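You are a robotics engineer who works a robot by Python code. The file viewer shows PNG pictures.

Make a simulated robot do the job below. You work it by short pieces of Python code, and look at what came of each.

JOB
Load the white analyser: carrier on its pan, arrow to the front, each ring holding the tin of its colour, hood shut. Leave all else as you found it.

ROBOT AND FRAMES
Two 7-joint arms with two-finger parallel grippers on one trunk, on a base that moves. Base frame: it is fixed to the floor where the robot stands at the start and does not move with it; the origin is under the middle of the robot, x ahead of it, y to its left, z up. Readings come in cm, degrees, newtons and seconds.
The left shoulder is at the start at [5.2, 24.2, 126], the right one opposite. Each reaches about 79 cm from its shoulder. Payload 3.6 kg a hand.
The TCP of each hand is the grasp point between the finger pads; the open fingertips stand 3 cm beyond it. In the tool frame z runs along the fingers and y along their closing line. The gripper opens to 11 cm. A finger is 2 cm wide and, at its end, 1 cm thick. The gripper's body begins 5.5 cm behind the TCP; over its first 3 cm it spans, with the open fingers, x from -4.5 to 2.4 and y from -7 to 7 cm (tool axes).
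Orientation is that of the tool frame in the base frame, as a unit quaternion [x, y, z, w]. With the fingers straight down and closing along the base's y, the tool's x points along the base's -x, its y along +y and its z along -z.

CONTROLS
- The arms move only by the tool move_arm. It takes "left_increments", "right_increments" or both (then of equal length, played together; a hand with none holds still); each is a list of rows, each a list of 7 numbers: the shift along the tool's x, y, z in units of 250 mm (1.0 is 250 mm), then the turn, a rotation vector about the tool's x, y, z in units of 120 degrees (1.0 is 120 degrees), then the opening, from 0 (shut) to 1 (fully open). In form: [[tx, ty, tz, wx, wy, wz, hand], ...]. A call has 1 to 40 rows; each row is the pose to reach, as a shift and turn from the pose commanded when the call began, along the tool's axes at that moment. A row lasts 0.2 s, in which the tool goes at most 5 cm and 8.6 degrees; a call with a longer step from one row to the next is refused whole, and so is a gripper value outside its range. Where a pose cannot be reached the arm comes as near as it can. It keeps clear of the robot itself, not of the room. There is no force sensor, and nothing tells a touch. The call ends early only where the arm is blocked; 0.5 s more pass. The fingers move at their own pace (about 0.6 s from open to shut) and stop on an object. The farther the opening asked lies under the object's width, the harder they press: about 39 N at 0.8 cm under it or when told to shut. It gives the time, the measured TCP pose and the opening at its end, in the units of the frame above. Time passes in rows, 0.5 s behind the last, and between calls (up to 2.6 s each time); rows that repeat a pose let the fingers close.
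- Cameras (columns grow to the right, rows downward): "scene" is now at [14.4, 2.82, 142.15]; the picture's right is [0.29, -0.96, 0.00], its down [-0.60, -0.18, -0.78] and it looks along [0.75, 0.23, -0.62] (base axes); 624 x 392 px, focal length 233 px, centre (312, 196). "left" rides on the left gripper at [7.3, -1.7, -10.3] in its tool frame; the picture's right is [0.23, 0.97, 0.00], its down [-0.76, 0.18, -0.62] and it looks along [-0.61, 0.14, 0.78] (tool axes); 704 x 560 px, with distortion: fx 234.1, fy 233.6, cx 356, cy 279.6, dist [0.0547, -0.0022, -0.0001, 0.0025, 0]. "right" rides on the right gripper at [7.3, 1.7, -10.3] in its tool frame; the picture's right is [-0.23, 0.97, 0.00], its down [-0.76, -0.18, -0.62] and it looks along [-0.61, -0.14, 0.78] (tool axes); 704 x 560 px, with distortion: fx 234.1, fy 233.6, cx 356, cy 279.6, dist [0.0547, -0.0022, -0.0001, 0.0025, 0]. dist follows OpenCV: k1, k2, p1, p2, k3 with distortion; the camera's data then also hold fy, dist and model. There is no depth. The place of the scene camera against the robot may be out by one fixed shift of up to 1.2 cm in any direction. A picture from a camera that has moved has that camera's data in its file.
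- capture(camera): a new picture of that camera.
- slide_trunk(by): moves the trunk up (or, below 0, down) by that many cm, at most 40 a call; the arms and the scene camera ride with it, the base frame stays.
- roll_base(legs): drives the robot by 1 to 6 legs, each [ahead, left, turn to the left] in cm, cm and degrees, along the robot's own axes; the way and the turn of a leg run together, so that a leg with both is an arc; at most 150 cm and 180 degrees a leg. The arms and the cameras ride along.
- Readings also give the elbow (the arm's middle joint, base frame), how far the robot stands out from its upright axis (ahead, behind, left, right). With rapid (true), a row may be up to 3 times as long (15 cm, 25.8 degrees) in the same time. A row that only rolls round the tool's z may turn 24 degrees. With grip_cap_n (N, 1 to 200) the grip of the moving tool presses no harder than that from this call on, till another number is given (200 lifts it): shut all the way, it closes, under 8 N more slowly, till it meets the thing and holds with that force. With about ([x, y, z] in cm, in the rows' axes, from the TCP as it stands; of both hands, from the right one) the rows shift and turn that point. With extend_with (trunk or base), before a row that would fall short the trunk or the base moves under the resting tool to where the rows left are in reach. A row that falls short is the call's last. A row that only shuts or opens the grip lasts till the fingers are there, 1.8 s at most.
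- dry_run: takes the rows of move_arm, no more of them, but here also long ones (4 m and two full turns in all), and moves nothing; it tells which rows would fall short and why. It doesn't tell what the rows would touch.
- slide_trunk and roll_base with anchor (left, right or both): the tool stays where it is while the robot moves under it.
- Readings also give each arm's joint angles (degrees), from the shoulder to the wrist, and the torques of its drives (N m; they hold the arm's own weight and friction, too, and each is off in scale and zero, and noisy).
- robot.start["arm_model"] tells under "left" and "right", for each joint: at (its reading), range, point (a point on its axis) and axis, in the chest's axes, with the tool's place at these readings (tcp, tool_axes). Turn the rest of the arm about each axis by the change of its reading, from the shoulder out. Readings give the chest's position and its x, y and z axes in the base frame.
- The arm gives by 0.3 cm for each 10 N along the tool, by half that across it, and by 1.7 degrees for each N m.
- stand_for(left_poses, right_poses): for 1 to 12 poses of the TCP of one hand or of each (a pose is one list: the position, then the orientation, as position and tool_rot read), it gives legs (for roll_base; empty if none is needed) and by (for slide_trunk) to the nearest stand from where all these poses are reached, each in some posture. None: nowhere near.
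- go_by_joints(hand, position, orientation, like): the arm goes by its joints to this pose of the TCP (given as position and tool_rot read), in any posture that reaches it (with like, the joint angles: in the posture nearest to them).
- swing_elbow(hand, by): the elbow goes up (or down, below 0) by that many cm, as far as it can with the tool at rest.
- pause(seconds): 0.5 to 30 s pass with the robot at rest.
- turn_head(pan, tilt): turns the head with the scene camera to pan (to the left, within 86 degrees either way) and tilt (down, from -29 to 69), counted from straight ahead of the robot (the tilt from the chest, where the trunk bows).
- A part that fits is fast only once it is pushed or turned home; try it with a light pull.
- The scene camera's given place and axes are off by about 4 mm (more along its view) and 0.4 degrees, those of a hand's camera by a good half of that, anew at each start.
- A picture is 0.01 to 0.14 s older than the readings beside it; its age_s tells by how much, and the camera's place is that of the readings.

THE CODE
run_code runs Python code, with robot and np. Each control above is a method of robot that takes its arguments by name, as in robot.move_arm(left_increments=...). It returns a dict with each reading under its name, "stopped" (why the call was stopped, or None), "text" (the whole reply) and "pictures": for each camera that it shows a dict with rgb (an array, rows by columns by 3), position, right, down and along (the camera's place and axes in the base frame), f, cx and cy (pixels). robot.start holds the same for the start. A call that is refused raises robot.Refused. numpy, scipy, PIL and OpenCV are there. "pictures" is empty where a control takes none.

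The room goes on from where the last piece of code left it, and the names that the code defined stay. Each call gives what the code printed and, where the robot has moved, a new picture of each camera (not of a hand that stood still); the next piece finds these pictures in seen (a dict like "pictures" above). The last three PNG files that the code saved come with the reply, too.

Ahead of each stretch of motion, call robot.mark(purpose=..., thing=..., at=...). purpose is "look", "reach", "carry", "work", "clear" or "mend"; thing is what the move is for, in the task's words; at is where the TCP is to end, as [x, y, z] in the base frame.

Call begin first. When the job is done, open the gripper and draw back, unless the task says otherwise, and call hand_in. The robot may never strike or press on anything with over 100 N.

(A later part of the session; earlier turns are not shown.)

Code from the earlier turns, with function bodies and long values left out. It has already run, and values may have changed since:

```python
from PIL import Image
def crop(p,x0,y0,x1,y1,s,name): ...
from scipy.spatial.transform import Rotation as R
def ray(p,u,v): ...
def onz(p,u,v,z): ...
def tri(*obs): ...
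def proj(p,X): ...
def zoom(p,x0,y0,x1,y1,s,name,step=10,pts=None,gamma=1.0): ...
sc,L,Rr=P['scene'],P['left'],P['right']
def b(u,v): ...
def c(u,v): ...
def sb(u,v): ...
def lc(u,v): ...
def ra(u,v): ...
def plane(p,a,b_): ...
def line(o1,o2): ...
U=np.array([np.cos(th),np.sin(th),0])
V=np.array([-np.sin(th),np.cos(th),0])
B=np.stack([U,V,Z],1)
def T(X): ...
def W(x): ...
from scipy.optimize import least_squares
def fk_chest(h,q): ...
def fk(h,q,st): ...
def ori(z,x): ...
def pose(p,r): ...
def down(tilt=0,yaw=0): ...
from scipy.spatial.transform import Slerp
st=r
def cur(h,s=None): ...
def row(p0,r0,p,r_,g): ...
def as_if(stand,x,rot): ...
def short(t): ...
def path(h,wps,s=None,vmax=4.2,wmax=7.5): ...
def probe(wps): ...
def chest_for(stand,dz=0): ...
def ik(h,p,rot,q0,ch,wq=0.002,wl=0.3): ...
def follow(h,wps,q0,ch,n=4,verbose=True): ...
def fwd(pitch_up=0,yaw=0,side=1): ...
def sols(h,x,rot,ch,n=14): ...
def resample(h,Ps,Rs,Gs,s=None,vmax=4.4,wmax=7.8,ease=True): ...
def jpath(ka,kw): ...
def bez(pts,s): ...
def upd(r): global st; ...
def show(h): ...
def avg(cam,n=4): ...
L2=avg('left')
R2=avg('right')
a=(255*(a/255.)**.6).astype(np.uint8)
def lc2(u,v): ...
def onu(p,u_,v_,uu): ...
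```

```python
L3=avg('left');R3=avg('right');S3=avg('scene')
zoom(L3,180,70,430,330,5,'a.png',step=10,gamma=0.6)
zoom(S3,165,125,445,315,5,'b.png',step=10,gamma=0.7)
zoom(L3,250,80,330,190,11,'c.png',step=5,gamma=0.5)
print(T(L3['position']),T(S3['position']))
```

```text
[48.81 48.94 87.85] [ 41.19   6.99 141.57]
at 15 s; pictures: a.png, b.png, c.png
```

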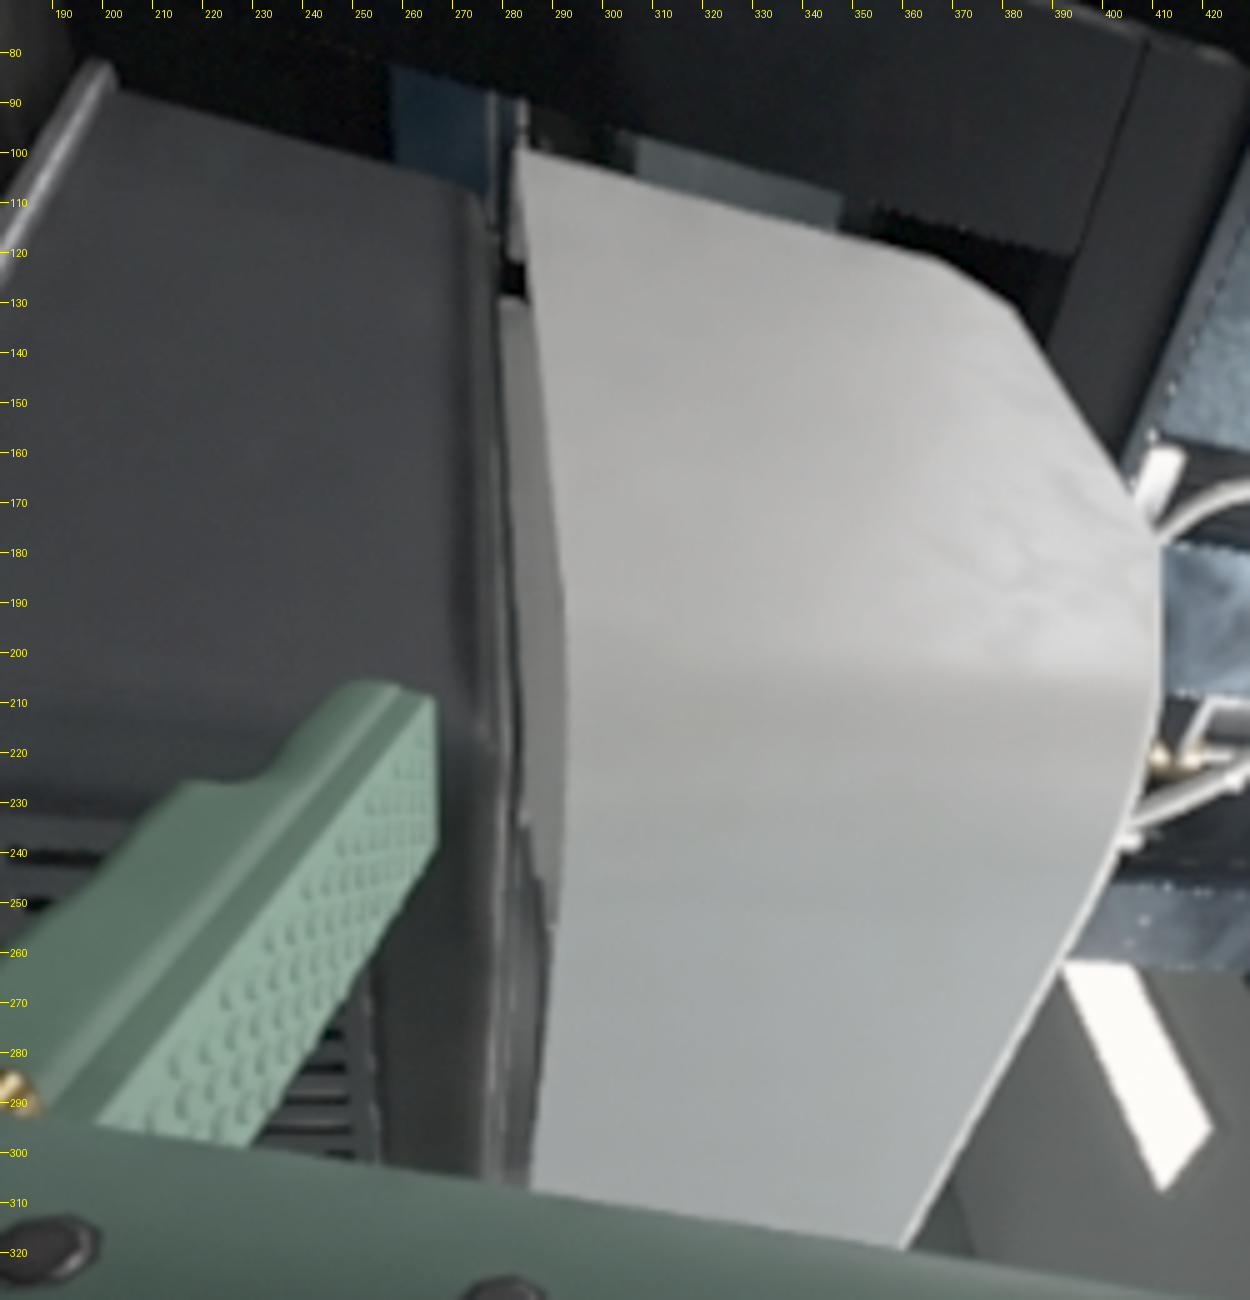

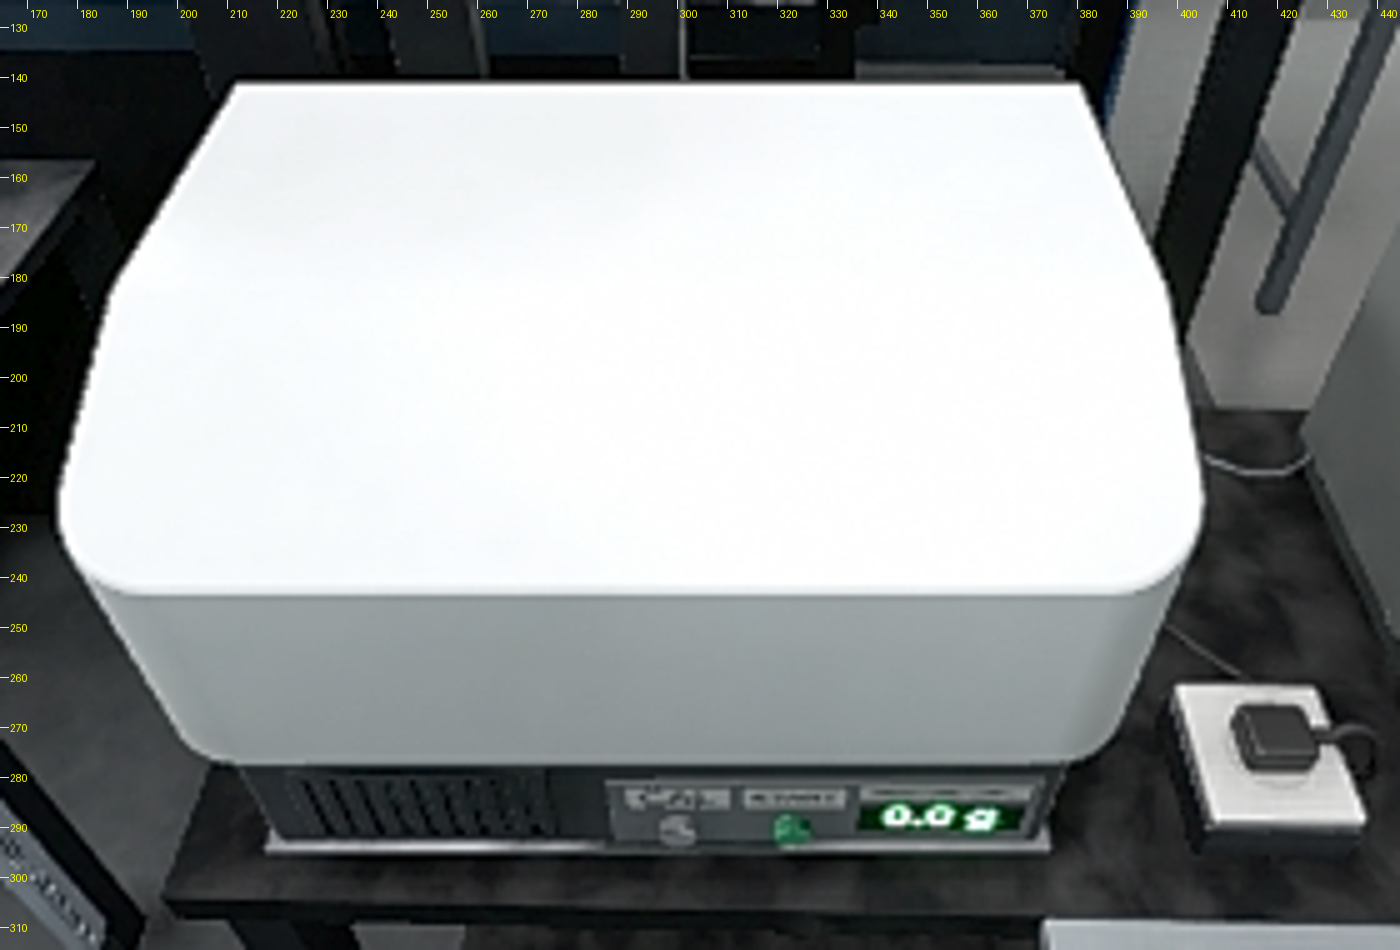

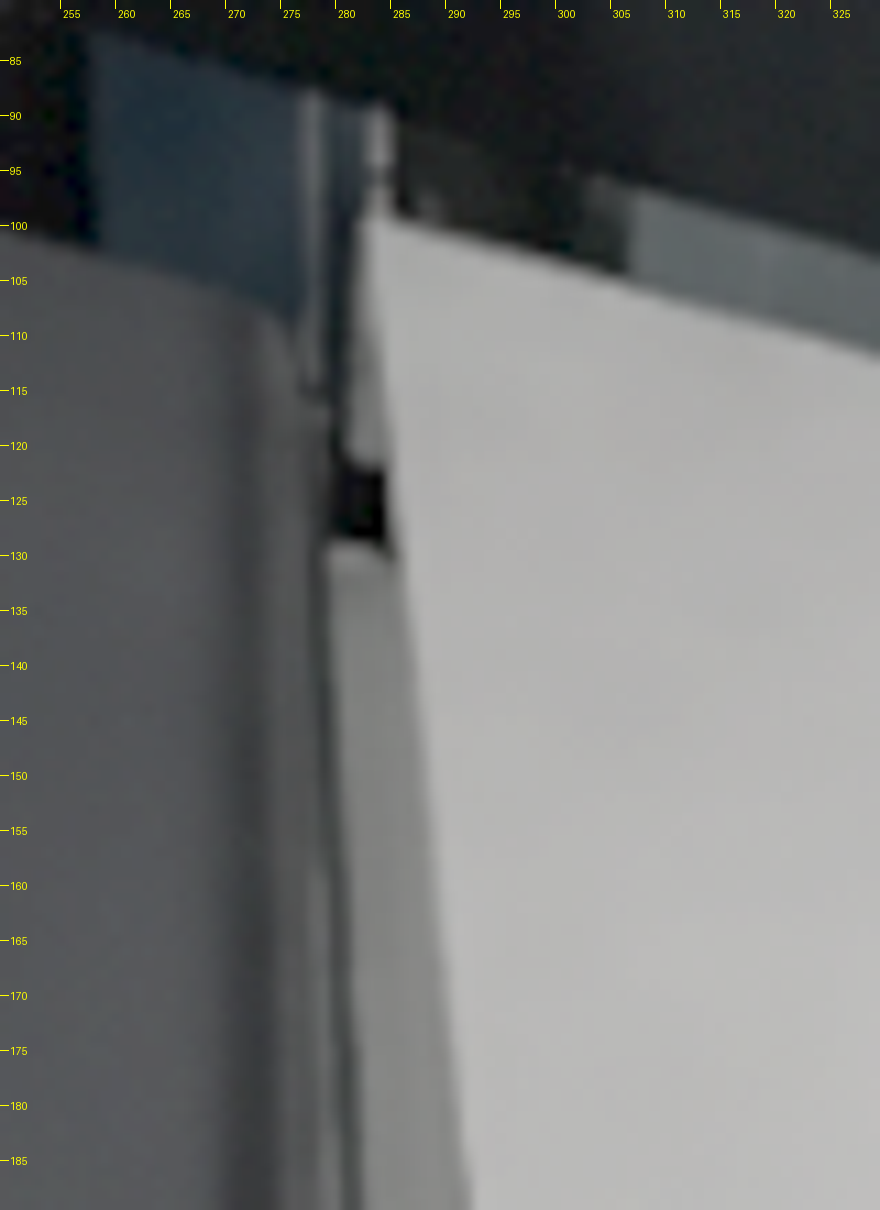

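```python
def l3(u,v): return (L3,180+u/5-.5,70+v/5-.5)
def s3(u,v): return (S3,165+u/5-.5,125+v/5-.5)
def onv(p,u_,v_,vv):
    o,d=ray(p,u_,v_);return o+d*(vv-o@V)/(d@V)
def TT(*o):
    X,e=tri(*o);return T(X),e
print('back top',TT(l3(940,258),s3(235,85)),TT(l3(1017,305),s3(235,85)),TT(l3(1017,305),s3(235,85),sb(189,56)))
print('kink',TT(l3(1017,305),s3(112,285)),TT(l3(1160,540),s3(112,285)))
print('base corner FL',TT((L3,129,199),s3(266,850),lc(952,237)))
print('table FL',TT((L3,35,122),s3(163,898),lc(1059,185)))
print('cal',TT(s3(678,830),(L2,208.5,108.5),lc(487,265)),'start',TT(s3(792,830),(L2,218,149),lc(361,269)))
for vv in(34,34.5,35):
  print(vv,[T(onv(*l3(*a),vv)).tolist() for a in[(517,150),(940,258),(1017,305),(1160,540),(564,600)]])
print('base back',[T(onv(*l3(*a),32.5)).tolist() for a in[(118,88),(470,195)]])
def lineT(o1,o2,vv=25):
    X,d,s=line(o1,o2);X=X+d*(vv-X@V)/(d@V);return T(X),(d@B).round(3),round(s,2)
print('lip',lineT((l3(550,980),l3(532,1180)),(s3(240,763),s3(1060,763))),lineT((lc2(303,100),lc2(262,1000)),(s3(240,763),s3(1060,763))))
print('top',lineT((l3(1065,965),l3(910,1240)),(s3(140,594),s3(1120,594))),lineT((lc2(948,50),lc2(560,1075)),(s3(140,594),s3(1120,594))))
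for a in [(240,763),(1060,763)]: print(T(onz(*s3(*a),89.9)))
for a in [(140,594),(1120,594),(60,510),(1203,500)]: print(T(onz(*s3(*a),103.4)))
```

```text
back top (array([102.73,  35.67, 106.99]), [0.97, 0.97]) (array([ 99.82,  34.91, 109.11]), [0.15, 0.15]) (array([ 99.88,  34.93, 109.19]), [0.21, 0.13, 0.15])
kink (array([ 87.76,  38.46, 104.28]), [0.42, 0.42]) (array([ 82.07,  34.69, 108.91]), [0.27, 0.27])
base corner FL (array([71.03, 33.24, 76.85]), [0.34, 0.45, 0.11])
table FL (array([69.21, 38.92, 75.11]), [0.13, 0.38, 0.27])
cal (array([70.71,  9.84, 79.81]), [0.53, 0.41, 0.13]) start (array([70.73,  3.64, 79.84]), [0.51, 0.44, 0.07])
34 [[105.55, 34.0, 90.05], [106.3, 34.0, 107.59], [102.71, 34.0, 110.21], [83.19, 34.0, 109.44], [74.69, 34.0, 90.11]]
34.5 [[103.65, 34.5, 89.98], [104.38, 34.5, 106.93], [100.91, 34.5, 109.47], [82.04, 34.5, 108.71], [73.82, 34.5, 90.04]]
35 [[101.75, 35.0, 89.91], [102.45, 35.0, 106.27], [99.1, 35.0, 108.72], [80.89, 35.0, 107.99], [72.96, 35.0, 89.96]]
base back [[105.57, 32.5, 77.09], [104.53, 32.5, 88.38]]
lip (array([69.51, 25.  , 90.  ]), array([ 0.002,  1.   , -0.002]), np.float64(0.92)) (array([69.52, 25.  , 89.99]), array([-0.   ,  1.   ,  0.002]), np.float64(0.9))
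top (array([ 69.22,  25.  , 103.66]), array([-0.004,  1.001,  0.007]), np.float64(1.0)) (array([ 69.25,  25.  , 103.63]), array([ 0.002,  1.   , -0.001]), np.float64(0.97))
[69.57 30.72 89.9 ]
[69.54 -8.43 89.9 ]
[ 69.42  30.8  103.4 ]
[ 69.39  -8.29 103.4 ]
[ 73.79  35.88 103.4 ]
[ 74.32 -13.07 103.4 ]
at 15 s; pictures: none, as the robot has not moved
```

```python
def curve(h,ctrl,rot,g=None,lag=1.0,n=50,g0=None,vmax=4.4,wmax=7.8):
    "bezier from the present pose through table-frame control points"
    p0,r0=cur(h);ss=np.linspace(0,1,n)
    pts=[p0]+[W(c_) for c_ in ctrl];sl=Slerp([0,1],R.concatenate([r0,rot]))
    ga=GR[h] if g0 is None else g0;gb=ga if g is None else g
    return resample(h,[bez(pts,s) for s in ss],[sl(min(1,s*lag)) for s in ss],ga+(gb-ga)*np.minimum(1,ss*1.4),vmax=vmax,wmax=wmax)
GR={'left':1.0,'right':1.0}
def go(h,rows,check=True,**k):
    if check:
        d=robot.dry_run(**{h+'_increments':rows})['text']
        if 'every row' not in d: print('NOT RUN',d);return None
    r=upd(robot.move_arm(**{h+'_increments':rows},**k));GR[h]=rows[-1][6];show(h);return r
def tipTCP(F,phi,w=11):
    a=np.radians(phi);z=np.array([np.cos(a),0,np.sin(a)]);y=np.array([-np.sin(a),0,np.cos(a)])
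    return np.array(F,float)-3*z+w/2*y
x=tipTCP([67.3,25,89.0],15)
robot.mark(purpose='reach',thing='hood',at=list(map(float,W(x))))
go('left',curve('left',[[57.5,27,93],x],fwd(15,0,1),vmax=3.5))
L4=avg('left');p,q=cur('left')
pts=[p+q.apply([a,-5.5,3]) for a in(-1,1)]+[p+q.apply([a,5.5,3]) for a in(-1,1)]+[W([69.4,v,90]) for v in range(10,32,2)]+[W([71.3,v,88.9]) for v in range(10,32,2)]
zoom(L4,150,60,480,330,4,'a.png',pts=proj(L4,pts),gamma=0.6)
```

```text
left [62.81 24.97 93.33] z [ 0.97 -0.01  0.26] x [0.01 1.   0.  ] w 11.0 q [35.5, 41.3, -105.2, 107.7, -39.2, -121.0, 67.3] tq [6.17, 2.09, 3.06, 3.93, -0.78, -0.74, -0.11] elb [ 43.99  49.69 103.54]
at 18 s; pictures: scene, left, a.png
```

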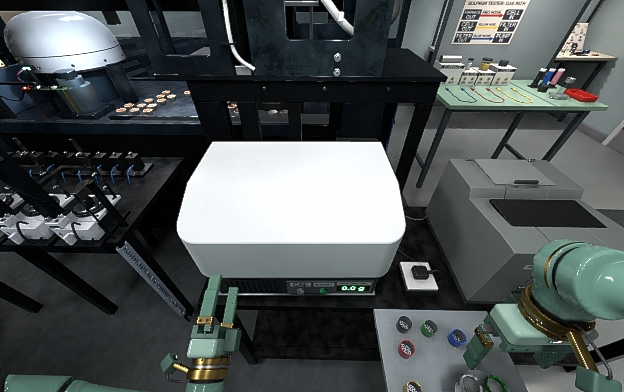

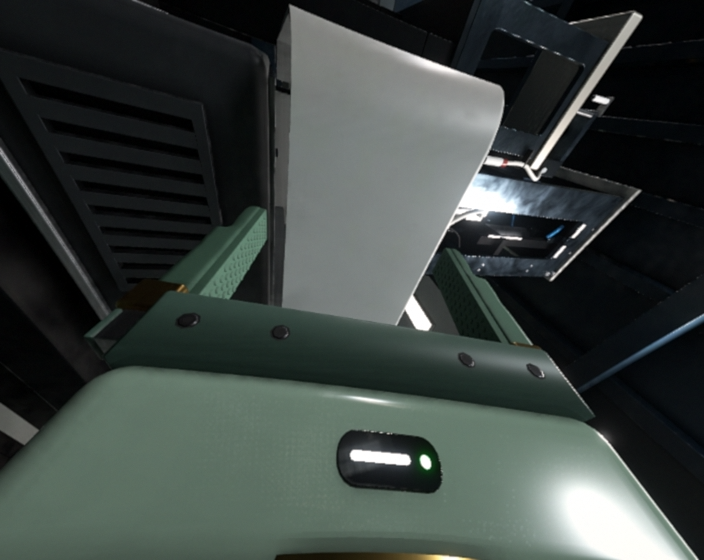

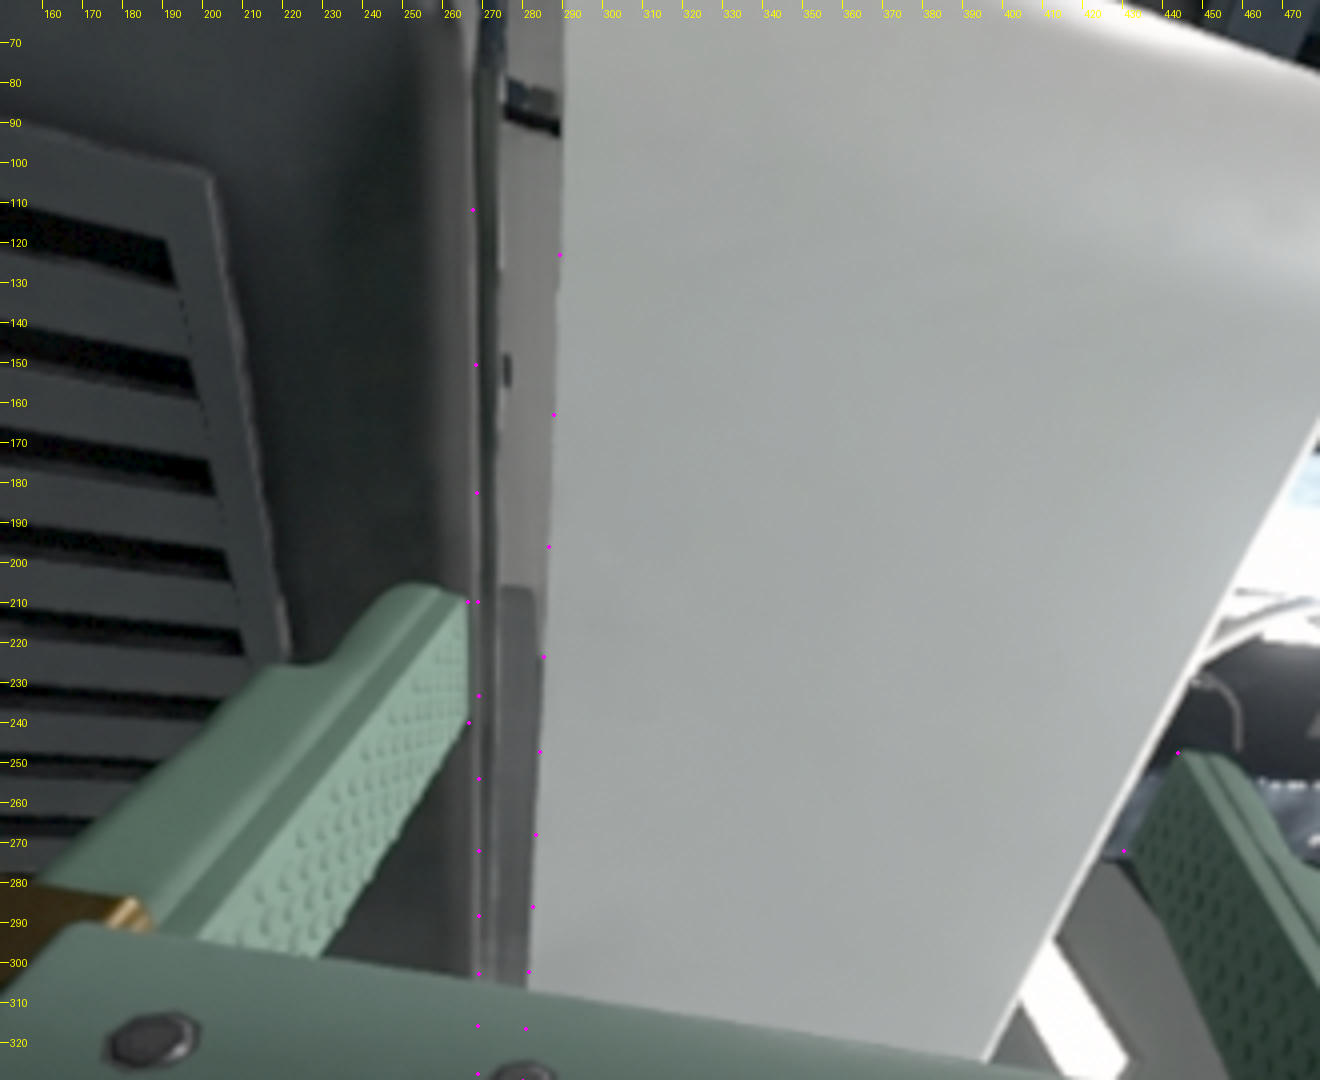

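```python
def l4(u,v): return (L4,150+u/4-.5,60+v/4-.5)
print('top',lineT((l4(1318,445),l4(992,1058)),(lc2(948,50),lc2(560,1075))),lineT((l4(1318,445),l4(992,1058)),(s3(140,594),s3(1120,594))))
H=np.array([102.5,25,90.0]);RAD=33.1
def lip(al): a=np.radians(al);return H+RAD*np.array([-np.cos(a),0,np.sin(a)])
def Ftip(al,d,phi): return lip(al)+d*np.array([np.cos(np.radians(phi)),0,np.sin(np.radians(phi))])
p0,r0=cur('left');rot=fwd(15,0,1)
Fs=[[68.5,25,89.1],[69.8,25,89.3],[70.5,25,89.5],[70.65,25,90.1],Ftip(1.5,1.6,15),Ftip(3.5,2.1,15),Ftip(6,2.7,15),Ftip(9,3.1,15),Ftip(12.5,3.4,15),Ftip(16,3.5,15),Ftip(19,3.5,15),Ftip(20,3.5,15)]
rows=[row(p0,r0,W(tipTCP(F,15)),rot,1) for F in Fs]
robot.mark(purpose='work',thing='hood',at=list(map(float,W(tipTCP(Fs[-1],15)))))
go('left',rows)
L5=avg('left');S5=avg('scene')
zoom(S5,150,70,450,320,4,'a.png',gamma=0.7)
zoom(L5,100,0,520,330,3,'b.png',step=20,gamma=0.6)
```

```text
top (array([ 69.42,  25.  , 103.7 ]), array([ 0.001,  1.   , -0.002]), np.float64(0.34)) (array([ 69.29,  25.  , 103.58]), array([ 0.002,  1.   , -0.001]), np.float64(0.99))
left [ 69.36  25.15 107.44] z [0.95 0.   0.32] x [-0.  1. -0.] w 11.0 q [53.9, 47.8, -101.8, 126.3, -29.9, -113.4, 51.5] tq [10.87, 2.98, 5.93, -1.42, 3.19, 2.29, -0.21] elb [ 48.82  52.31 110.28]
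at 20 s; pictures: scene, right, left, a.png, b.png
```

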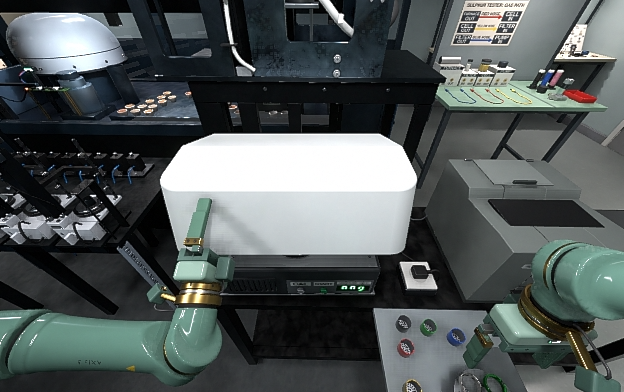

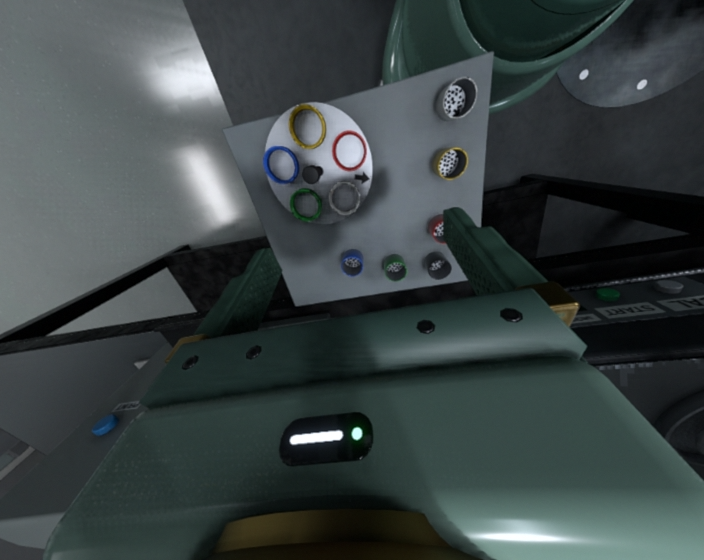

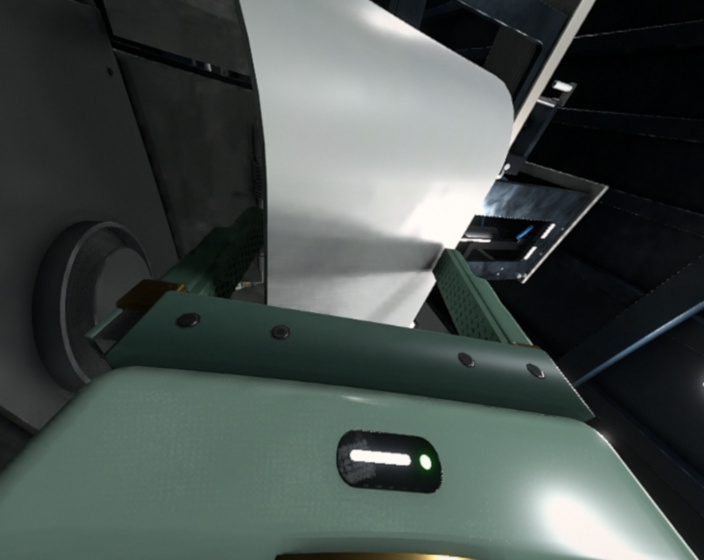

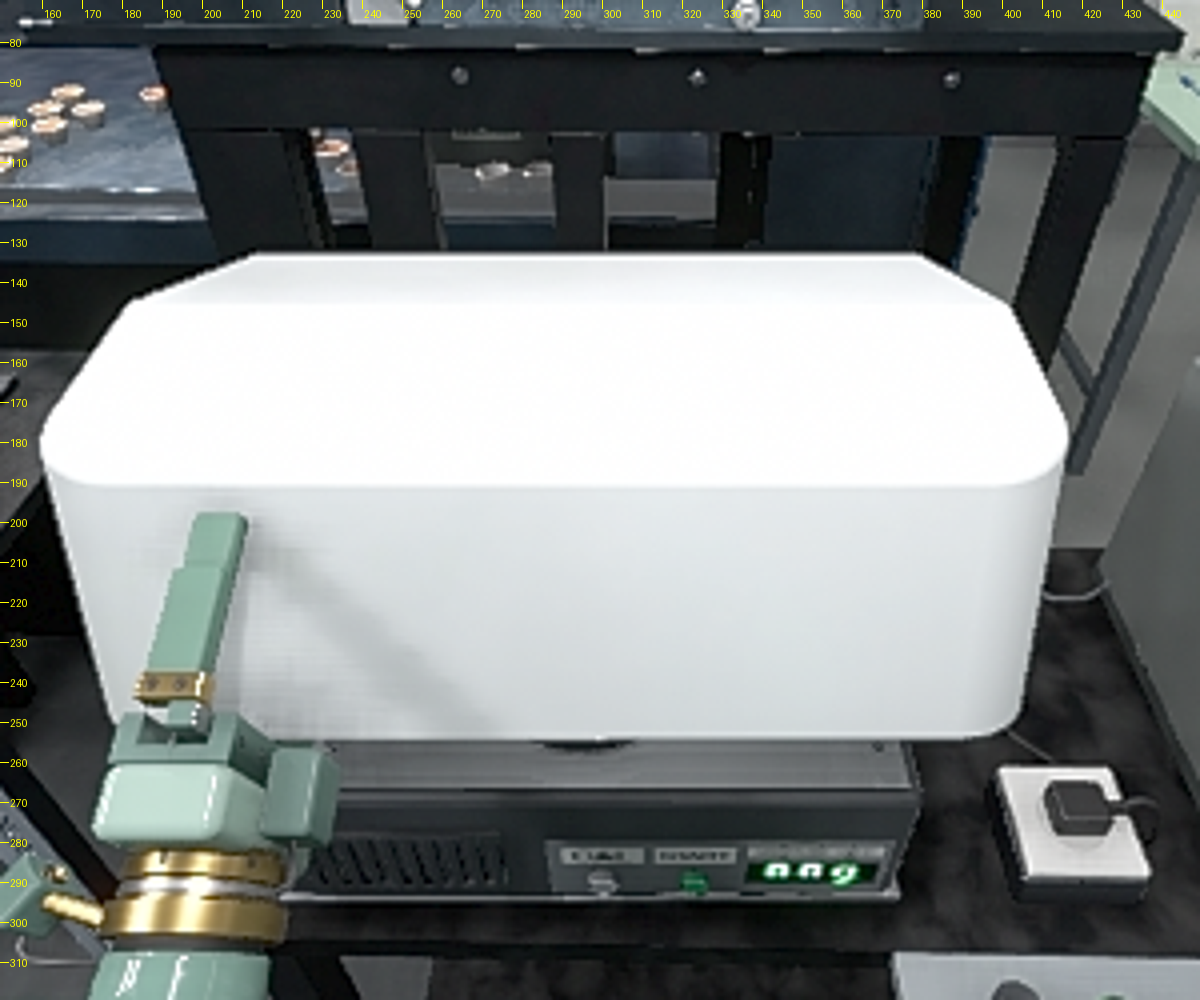

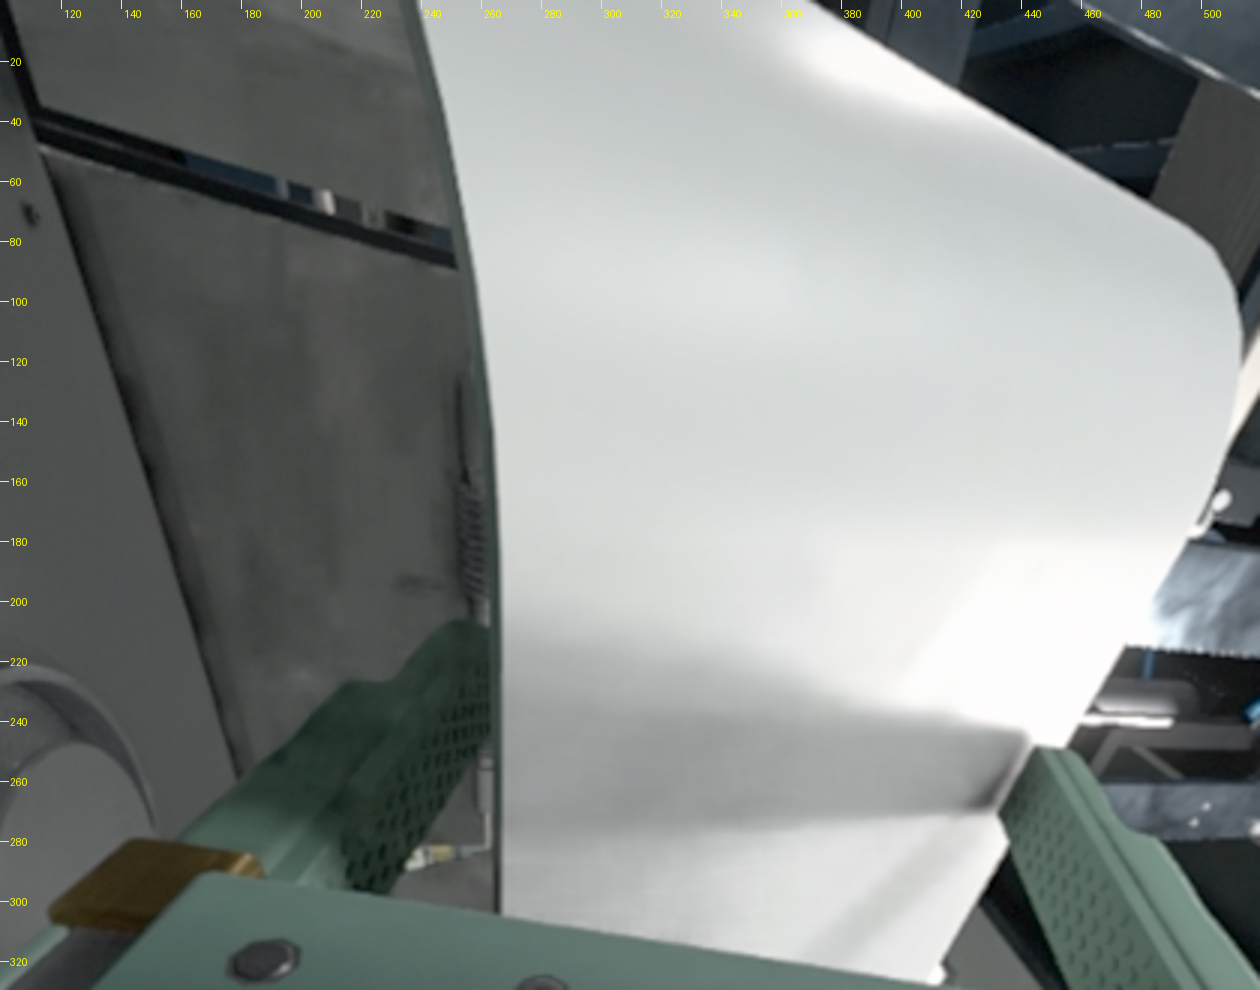

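```python
print(st['text'])
def s5(u,v): return (S5,150+u/4-.5,70+v/4-.5)
def l5(u,v): return (L5,100+u/3-.5,v/3-.5)
print('lip',lineT((l5(499,600),l5(500,900)),(s5(350,740),s5(940,739))))
print('top',lineT((l5(1195,530),l5(940,965)),(s5(150,485),s5(980,485))))
print('buttons',T(onu(*s5(601,884),70.7)),T(onu(*s3(678,830),70.7)),T(onu(*s5(694,884),70.7)),T(onu(*s3(792,830),70.7)))
prof={'lip':(69.5,90.0),'top':(69.3,103.65),'ridge':(81.9,108.9),'back':(99.9,109.2)}
def rot2(p,Hh,al):
    a=np.radians(al);d=np.array(p)-Hh
    return Hh+np.array([d[0]*np.cos(a)+d[1]*np.sin(a),-d[0]*np.sin(a)+d[1]*np.cos(a)])
def hp(n,Hh,al,v): q=rot2(prof[n],Hh,al);return W([q[0],v,q[1]])
def res_line(ob,X):
    p,u_,v_=ob;o,d=ray(p,u_,v_);o=o@B;d=d@B;X=X@B
    d2=d[[0,2]]/np.linalg.norm(d[[0,2]]);e=X[[0,2]]-o[[0,2]];return d2[0]*e[1]-d2[1]*e[0]
obs=[('lip',l5(499,600)),('lip',l5(500,900)),('lip',s5(640,739.5)),('top',l5(1195,530)),('top',l5(940,965)),('top',s5(560,485)),('ridge',s5(560,302)),('back',s5(560,254))]
f=lambda x:[res_line(o,hp(n,x[:2],x[2],10)) for n,o in obs]
s=least_squares(f,[100,107,15]);print(s.x,np.round(s.fun,2))
print(T(onv(*s5(254,255),34.9)),T(onv(*s5(130,302),34.8)))
p,q=cur('left');print('tips',T(p+q.apply([0,-5.5,3])),T(p+q.apply([0,5.5,3])))
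```

```text
time_s: 20.4
left_position: [60.93, 41.61, 107.44]
left_tool_rot: [0.357, 0.461, 0.642, 0.498]
left_width: 11.0
left_joint angles: [53.9, 47.8, -101.8, 126.3, -29.9, -113.4, 51.5]
left_joint torques: [10.87, 2.98, 5.93, -1.42, 3.19, 2.29, -0.21]
left_elbow: [34.28, 62.81, 110.28]
right_position: [56.36, -12.37, 96.97]
right_tool_rot: [-0.125, 0.989, -0.011, -0.083]
right_width: 11.0
right_joint angles: [66.3, 83.3, -85.1, 138.3, 108.5, -99.2, 86.2]
right_joint torques: [6.31, 2.85, 5.01, 3.1, 0.16, -0.04, 0.16]
right_elbow: [48.3, -36.78, 123.29]
left joints allow a turn about the tool's z of: [280.0, -190.0]
trunk travel left (down, up): [-37.5, 38.8]
robot x, y, heading: [24.12, 13.38, 14.7]
stands out: [47.6, 30.5, 52.1, 61.4]
chest position: [26.91, 14.12, 126.21]
chest axes: [[0.9651, 0.2476, -0.085], [-0.2485, 0.9686, 0.0001], [0.0823, 0.021, 0.9964]]
head pan, tilt: [0.0, 42.0]
lip (array([ 67.02,  25.  , 102.73]), array([-0.003,  1.   ,  0.004]), np.float64(0.85))
top (array([ 71.2 ,  25.  , 115.55]), array([0.001, 1.   , 0.   ]), np.float64(1.0))
buttons [70.7  10.29 80.39] [70.7  10.16 80.74] [70.7   3.98 80.38] [70.7   4.04 80.73]
[105.79729919 103.79510256  19.21596357] [-0.03 -0.02 -0.06  0.02  0.01  0.16 -0.12  0.06]
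[101.6   34.9  110.92] [ 85.21  34.8  116.46]
tips [ 73.97  25.15 103.19] [ 70.45  25.16 113.61]
at 20 s; pictures: none, as the robot has not moved
```

```python
CMD={'left':(W(tipTCP(Fs[-1],15)),fwd(15,0,1))}
def rows_cmd(h,poses):
    p0,r0=CMD[h];return [row(p0,r0,W(x),rot,g) for x,rot,g in poses]
x=tipTCP([71.6,25,102.9],15);x0=T(CMD['left'][0])
robot.mark(purpose='mend',thing='hood',at=list(map(float,W(x))))
go('left',rows_cmd('left',[(x0+(x-x0)*[.55,1,.2],fwd(15,0,1),1),(x,fwd(15,0,1),1)]));CMD['left']=(W(x),fwd(15,0,1))
L6=avg('left');S6=avg('scene')
def hood_angle(Sx,rowpx,name='lip',col=300):
    o=(Sx,col,rowpx)
    return least_squares(lambda a:[res_line(o,hp(name,HH,a[0],10))],[20]).x[0]
HH=np.array([105.5,103.7])
print([int(x) for x in S6['rgb'][245:265,330].mean(1)]);print([int(x) for x in S5['rgb'][245:265,330].mean(1)])
zoom(L6,100,0,520,330,3,'b.png',step=20,gamma=0.6)
```

```text
left [ 67.49  25.12 107.71] z [0.96 0.   0.27] x [-0.  1. -0.] w 11.0 q [51.7, 49.3, -101.4, 132.0, -28.7, -115.1, 48.2] tq [8.11, 2.33, 4.2, 4.25, -1.04, -0.82, -0.23] elb [ 47.89  53.04 109.84]
[195, 194, 193, 193, 192, 192, 191, 191, 190, 189, 189, 193, 193, 74, 75, 81, 82, 84, 87, 88]
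[201, 200, 200, 200, 199, 198, 198, 199, 209, 146, 72, 82, 86, 77, 80, 81, 84, 88, 84, 85]
at 21 s; pictures: scene, right, left, b.png
```

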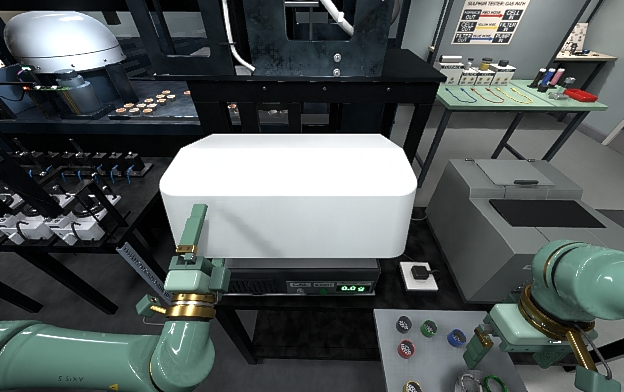

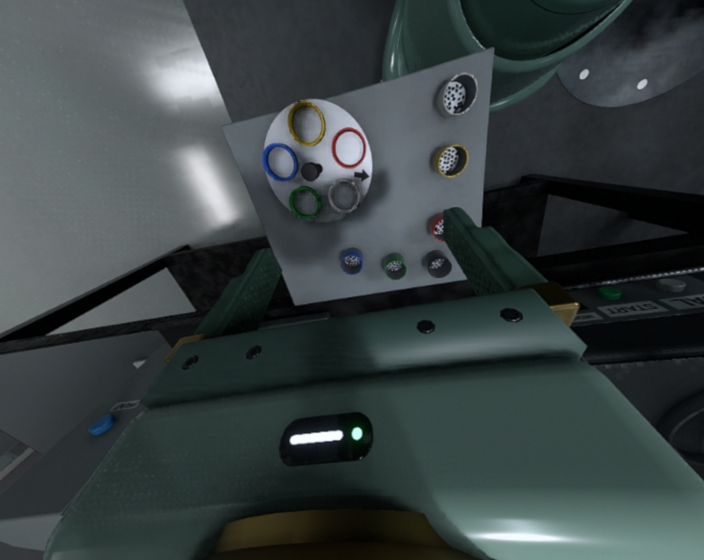

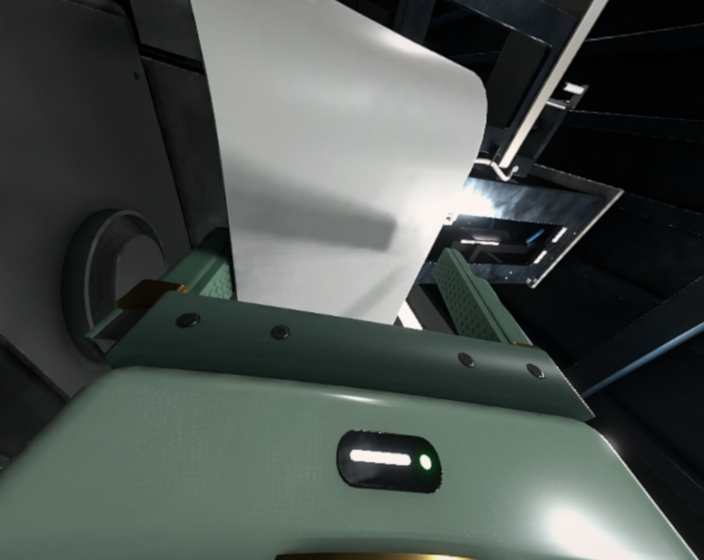

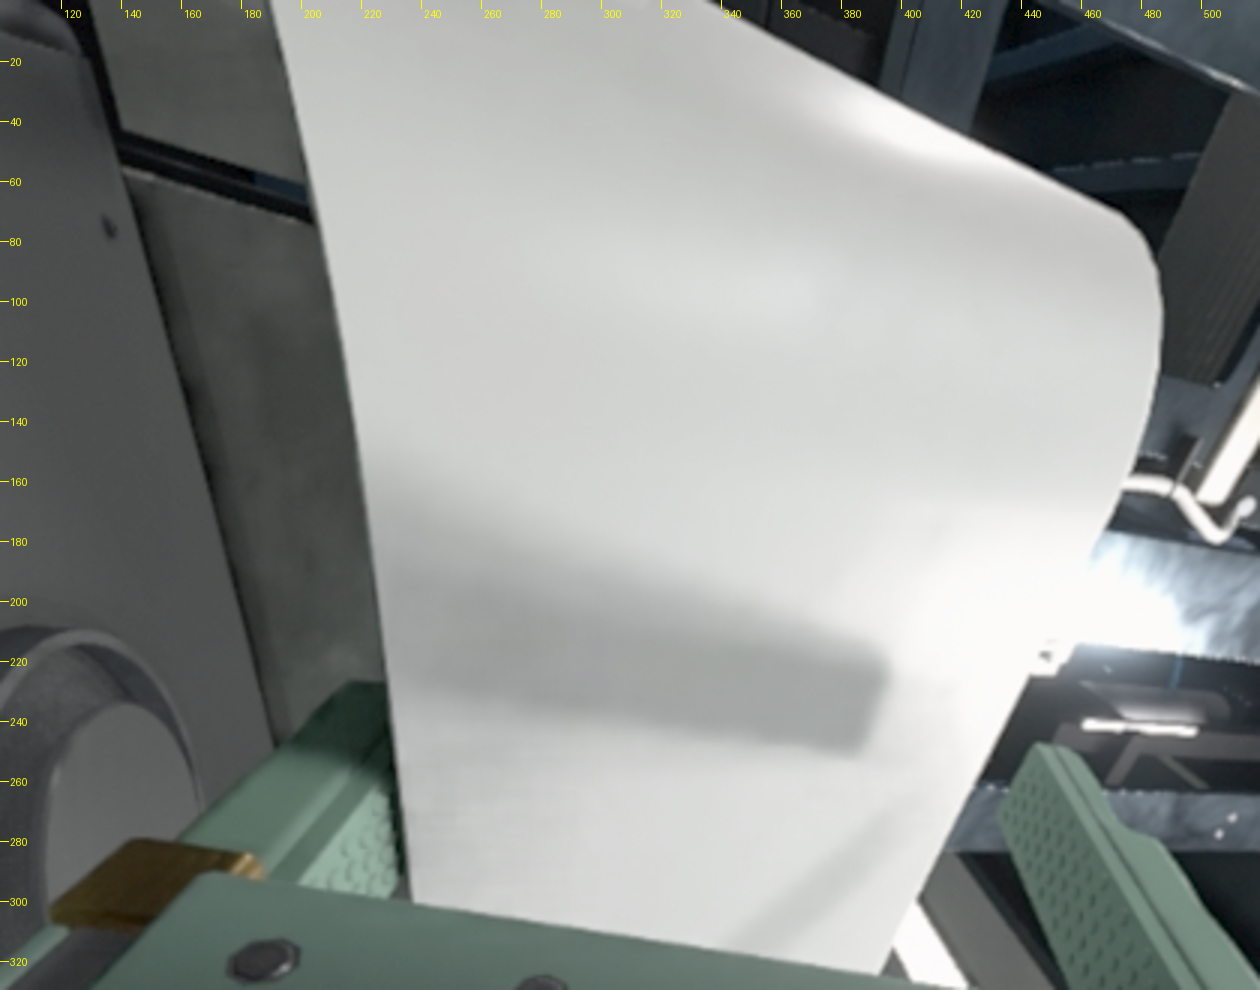

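```python
def l6(u,v): return (L6,100+u/3-.5,v/3-.5)
X=lineT((l6(372,570),l6(412,890)),((S6,250,257.5),(S6,380,257.3)));print(X)
p,q=cur('left');print('lip in tool',q.inv().apply(W(X[0])-p))
print(hood_angle(S6,257.5))
for al in(17.5,30,45,60,75,90,105): print(al,{n:rot2(prof[n],HH,al).round(1).tolist() for n in prof})
# frame behind the analyser
for a,b_ in[((S6,324,88),(sc,319,85))]: print(TT(a,b_))
zoom(sc,190,0,420,130,5,'a.png',gamma=.5)
zoom(S6,150,0,460,150,4,'b.png',gamma=.5)
```

```text
(array([ 67.16,  25.  , 101.9 ]), array([ 0.001,  1.   , -0.003]), np.float64(0.74))
lip in tool [-0.10873739 -5.51258626 -1.86428557]
18.49087546349081
17.5 {'lip': [67.0, 101.5], 'top': [71.0, 114.5], 'ridge': [84.6, 115.8], 'back': [101.8, 110.6]}
30 {'lip': [67.5, 109.8], 'top': [74.1, 121.8], 'ridge': [87.7, 120.0], 'back': [103.4, 111.3]}
45 {'lip': [70.4, 119.5], 'top': [79.9, 129.3], 'ridge': [92.5, 124.1], 'back': [105.4, 111.5]}
60 {'lip': [75.6, 128.0], 'top': [87.4, 135.0], 'ridge': [98.2, 126.7], 'back': [107.5, 111.3]}
75 {'lip': [82.9, 134.9], 'top': [96.1, 138.7], 'ridge': [104.4, 127.8], 'back': [109.4, 110.5]}
90 {'lip': [91.8, 139.7], 'top': [105.4, 139.9], 'ridge': [110.7, 127.3], 'back': [111.0, 109.3]}
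105 {'lip': [101.6, 142.0], 'top': [114.8, 138.7], 'ridge': [116.6, 125.1], 'back': [112.3, 107.7]}
(array([132.31,   1.72, 113.99]), [0.95, 0.95])
at 21 s; pictures: a.png, b.png
```

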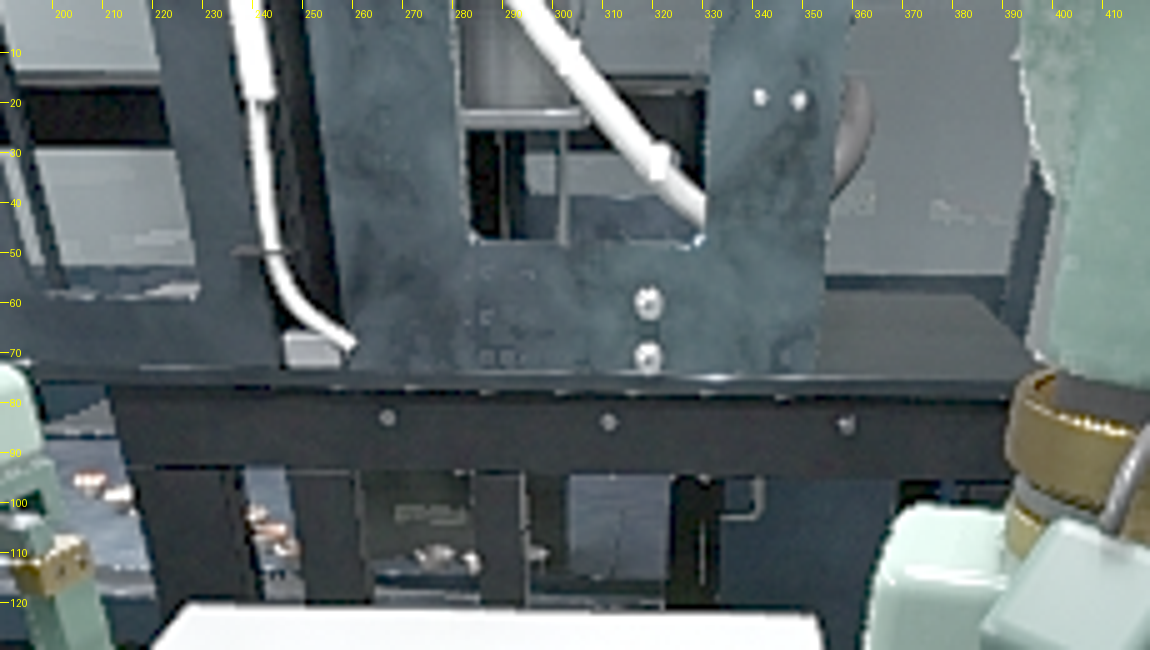

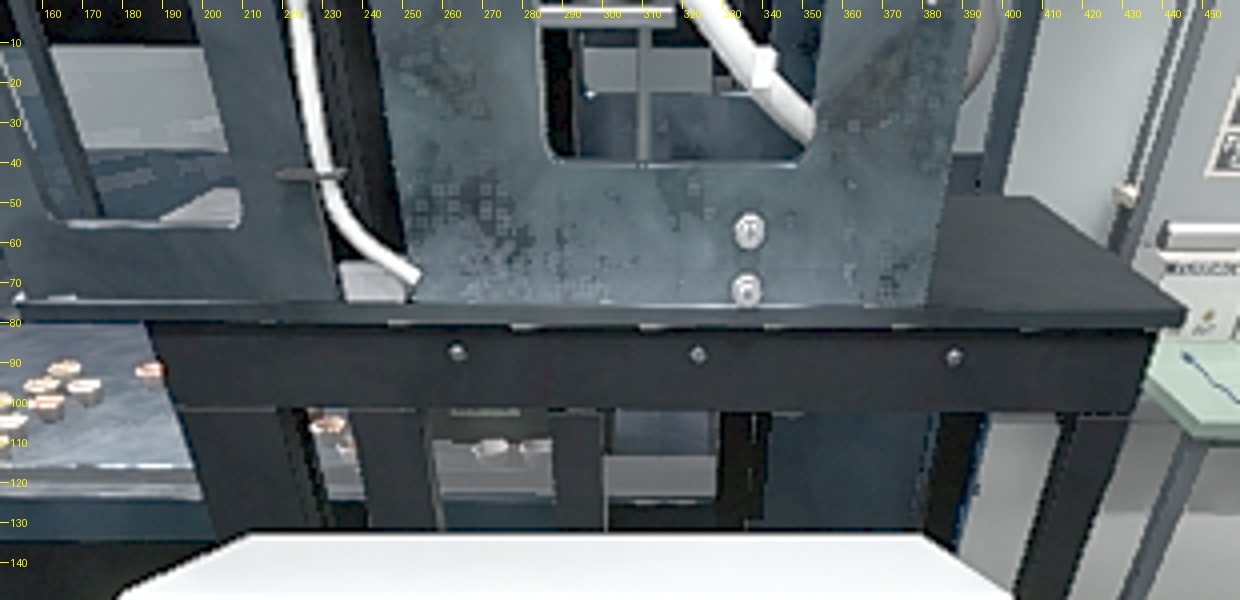

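```python
def hoodpose(al,d,phi,w=11,v=25,off=0):
    l=rot2(prof['lip'],HH,al);a=np.radians(phi)
    F=np.array([l[0],v,l[1]])+d*np.array([np.cos(a),0,np.sin(a)])+off*np.array([-np.sin(a),0,np.cos(a)])
    return tipTCP(F,phi,w),fwd(phi,0,1),w/11
als=[20,23.5,28,33,38,43,48,52.5,56,58]
poses=[hoodpose(a,4.6,np.interp(a,[18,58],[15,2])) for a in als]
robot.mark(purpose='work',thing='hood',at=list(map(float,W(poses[-1][0]))))
go('left',rows_cmd('left',poses));CMD['left']=(W(poses[-1][0]),poses[-1][1]);print(poses[-1][0])
L7=avg('left');S7=avg('scene')
zoom(S7,130,30,470,320,4,'a.png',gamma=0.6)
```

```text
NOT RUN left hand would fall short: row 4, 5, 6, 7, 8, 9, 10 (row 4: joint 4 at its end (1 is at the shoulder); short by 3.3 cm and 2.0 degrees; another posture of the arm reaches the last pose; with extend_with the robot looks for a place from which the rows are in reach)
[ 76.21172566  25.         132.52232628]
at 21 s; pictures: scene, a.png
```

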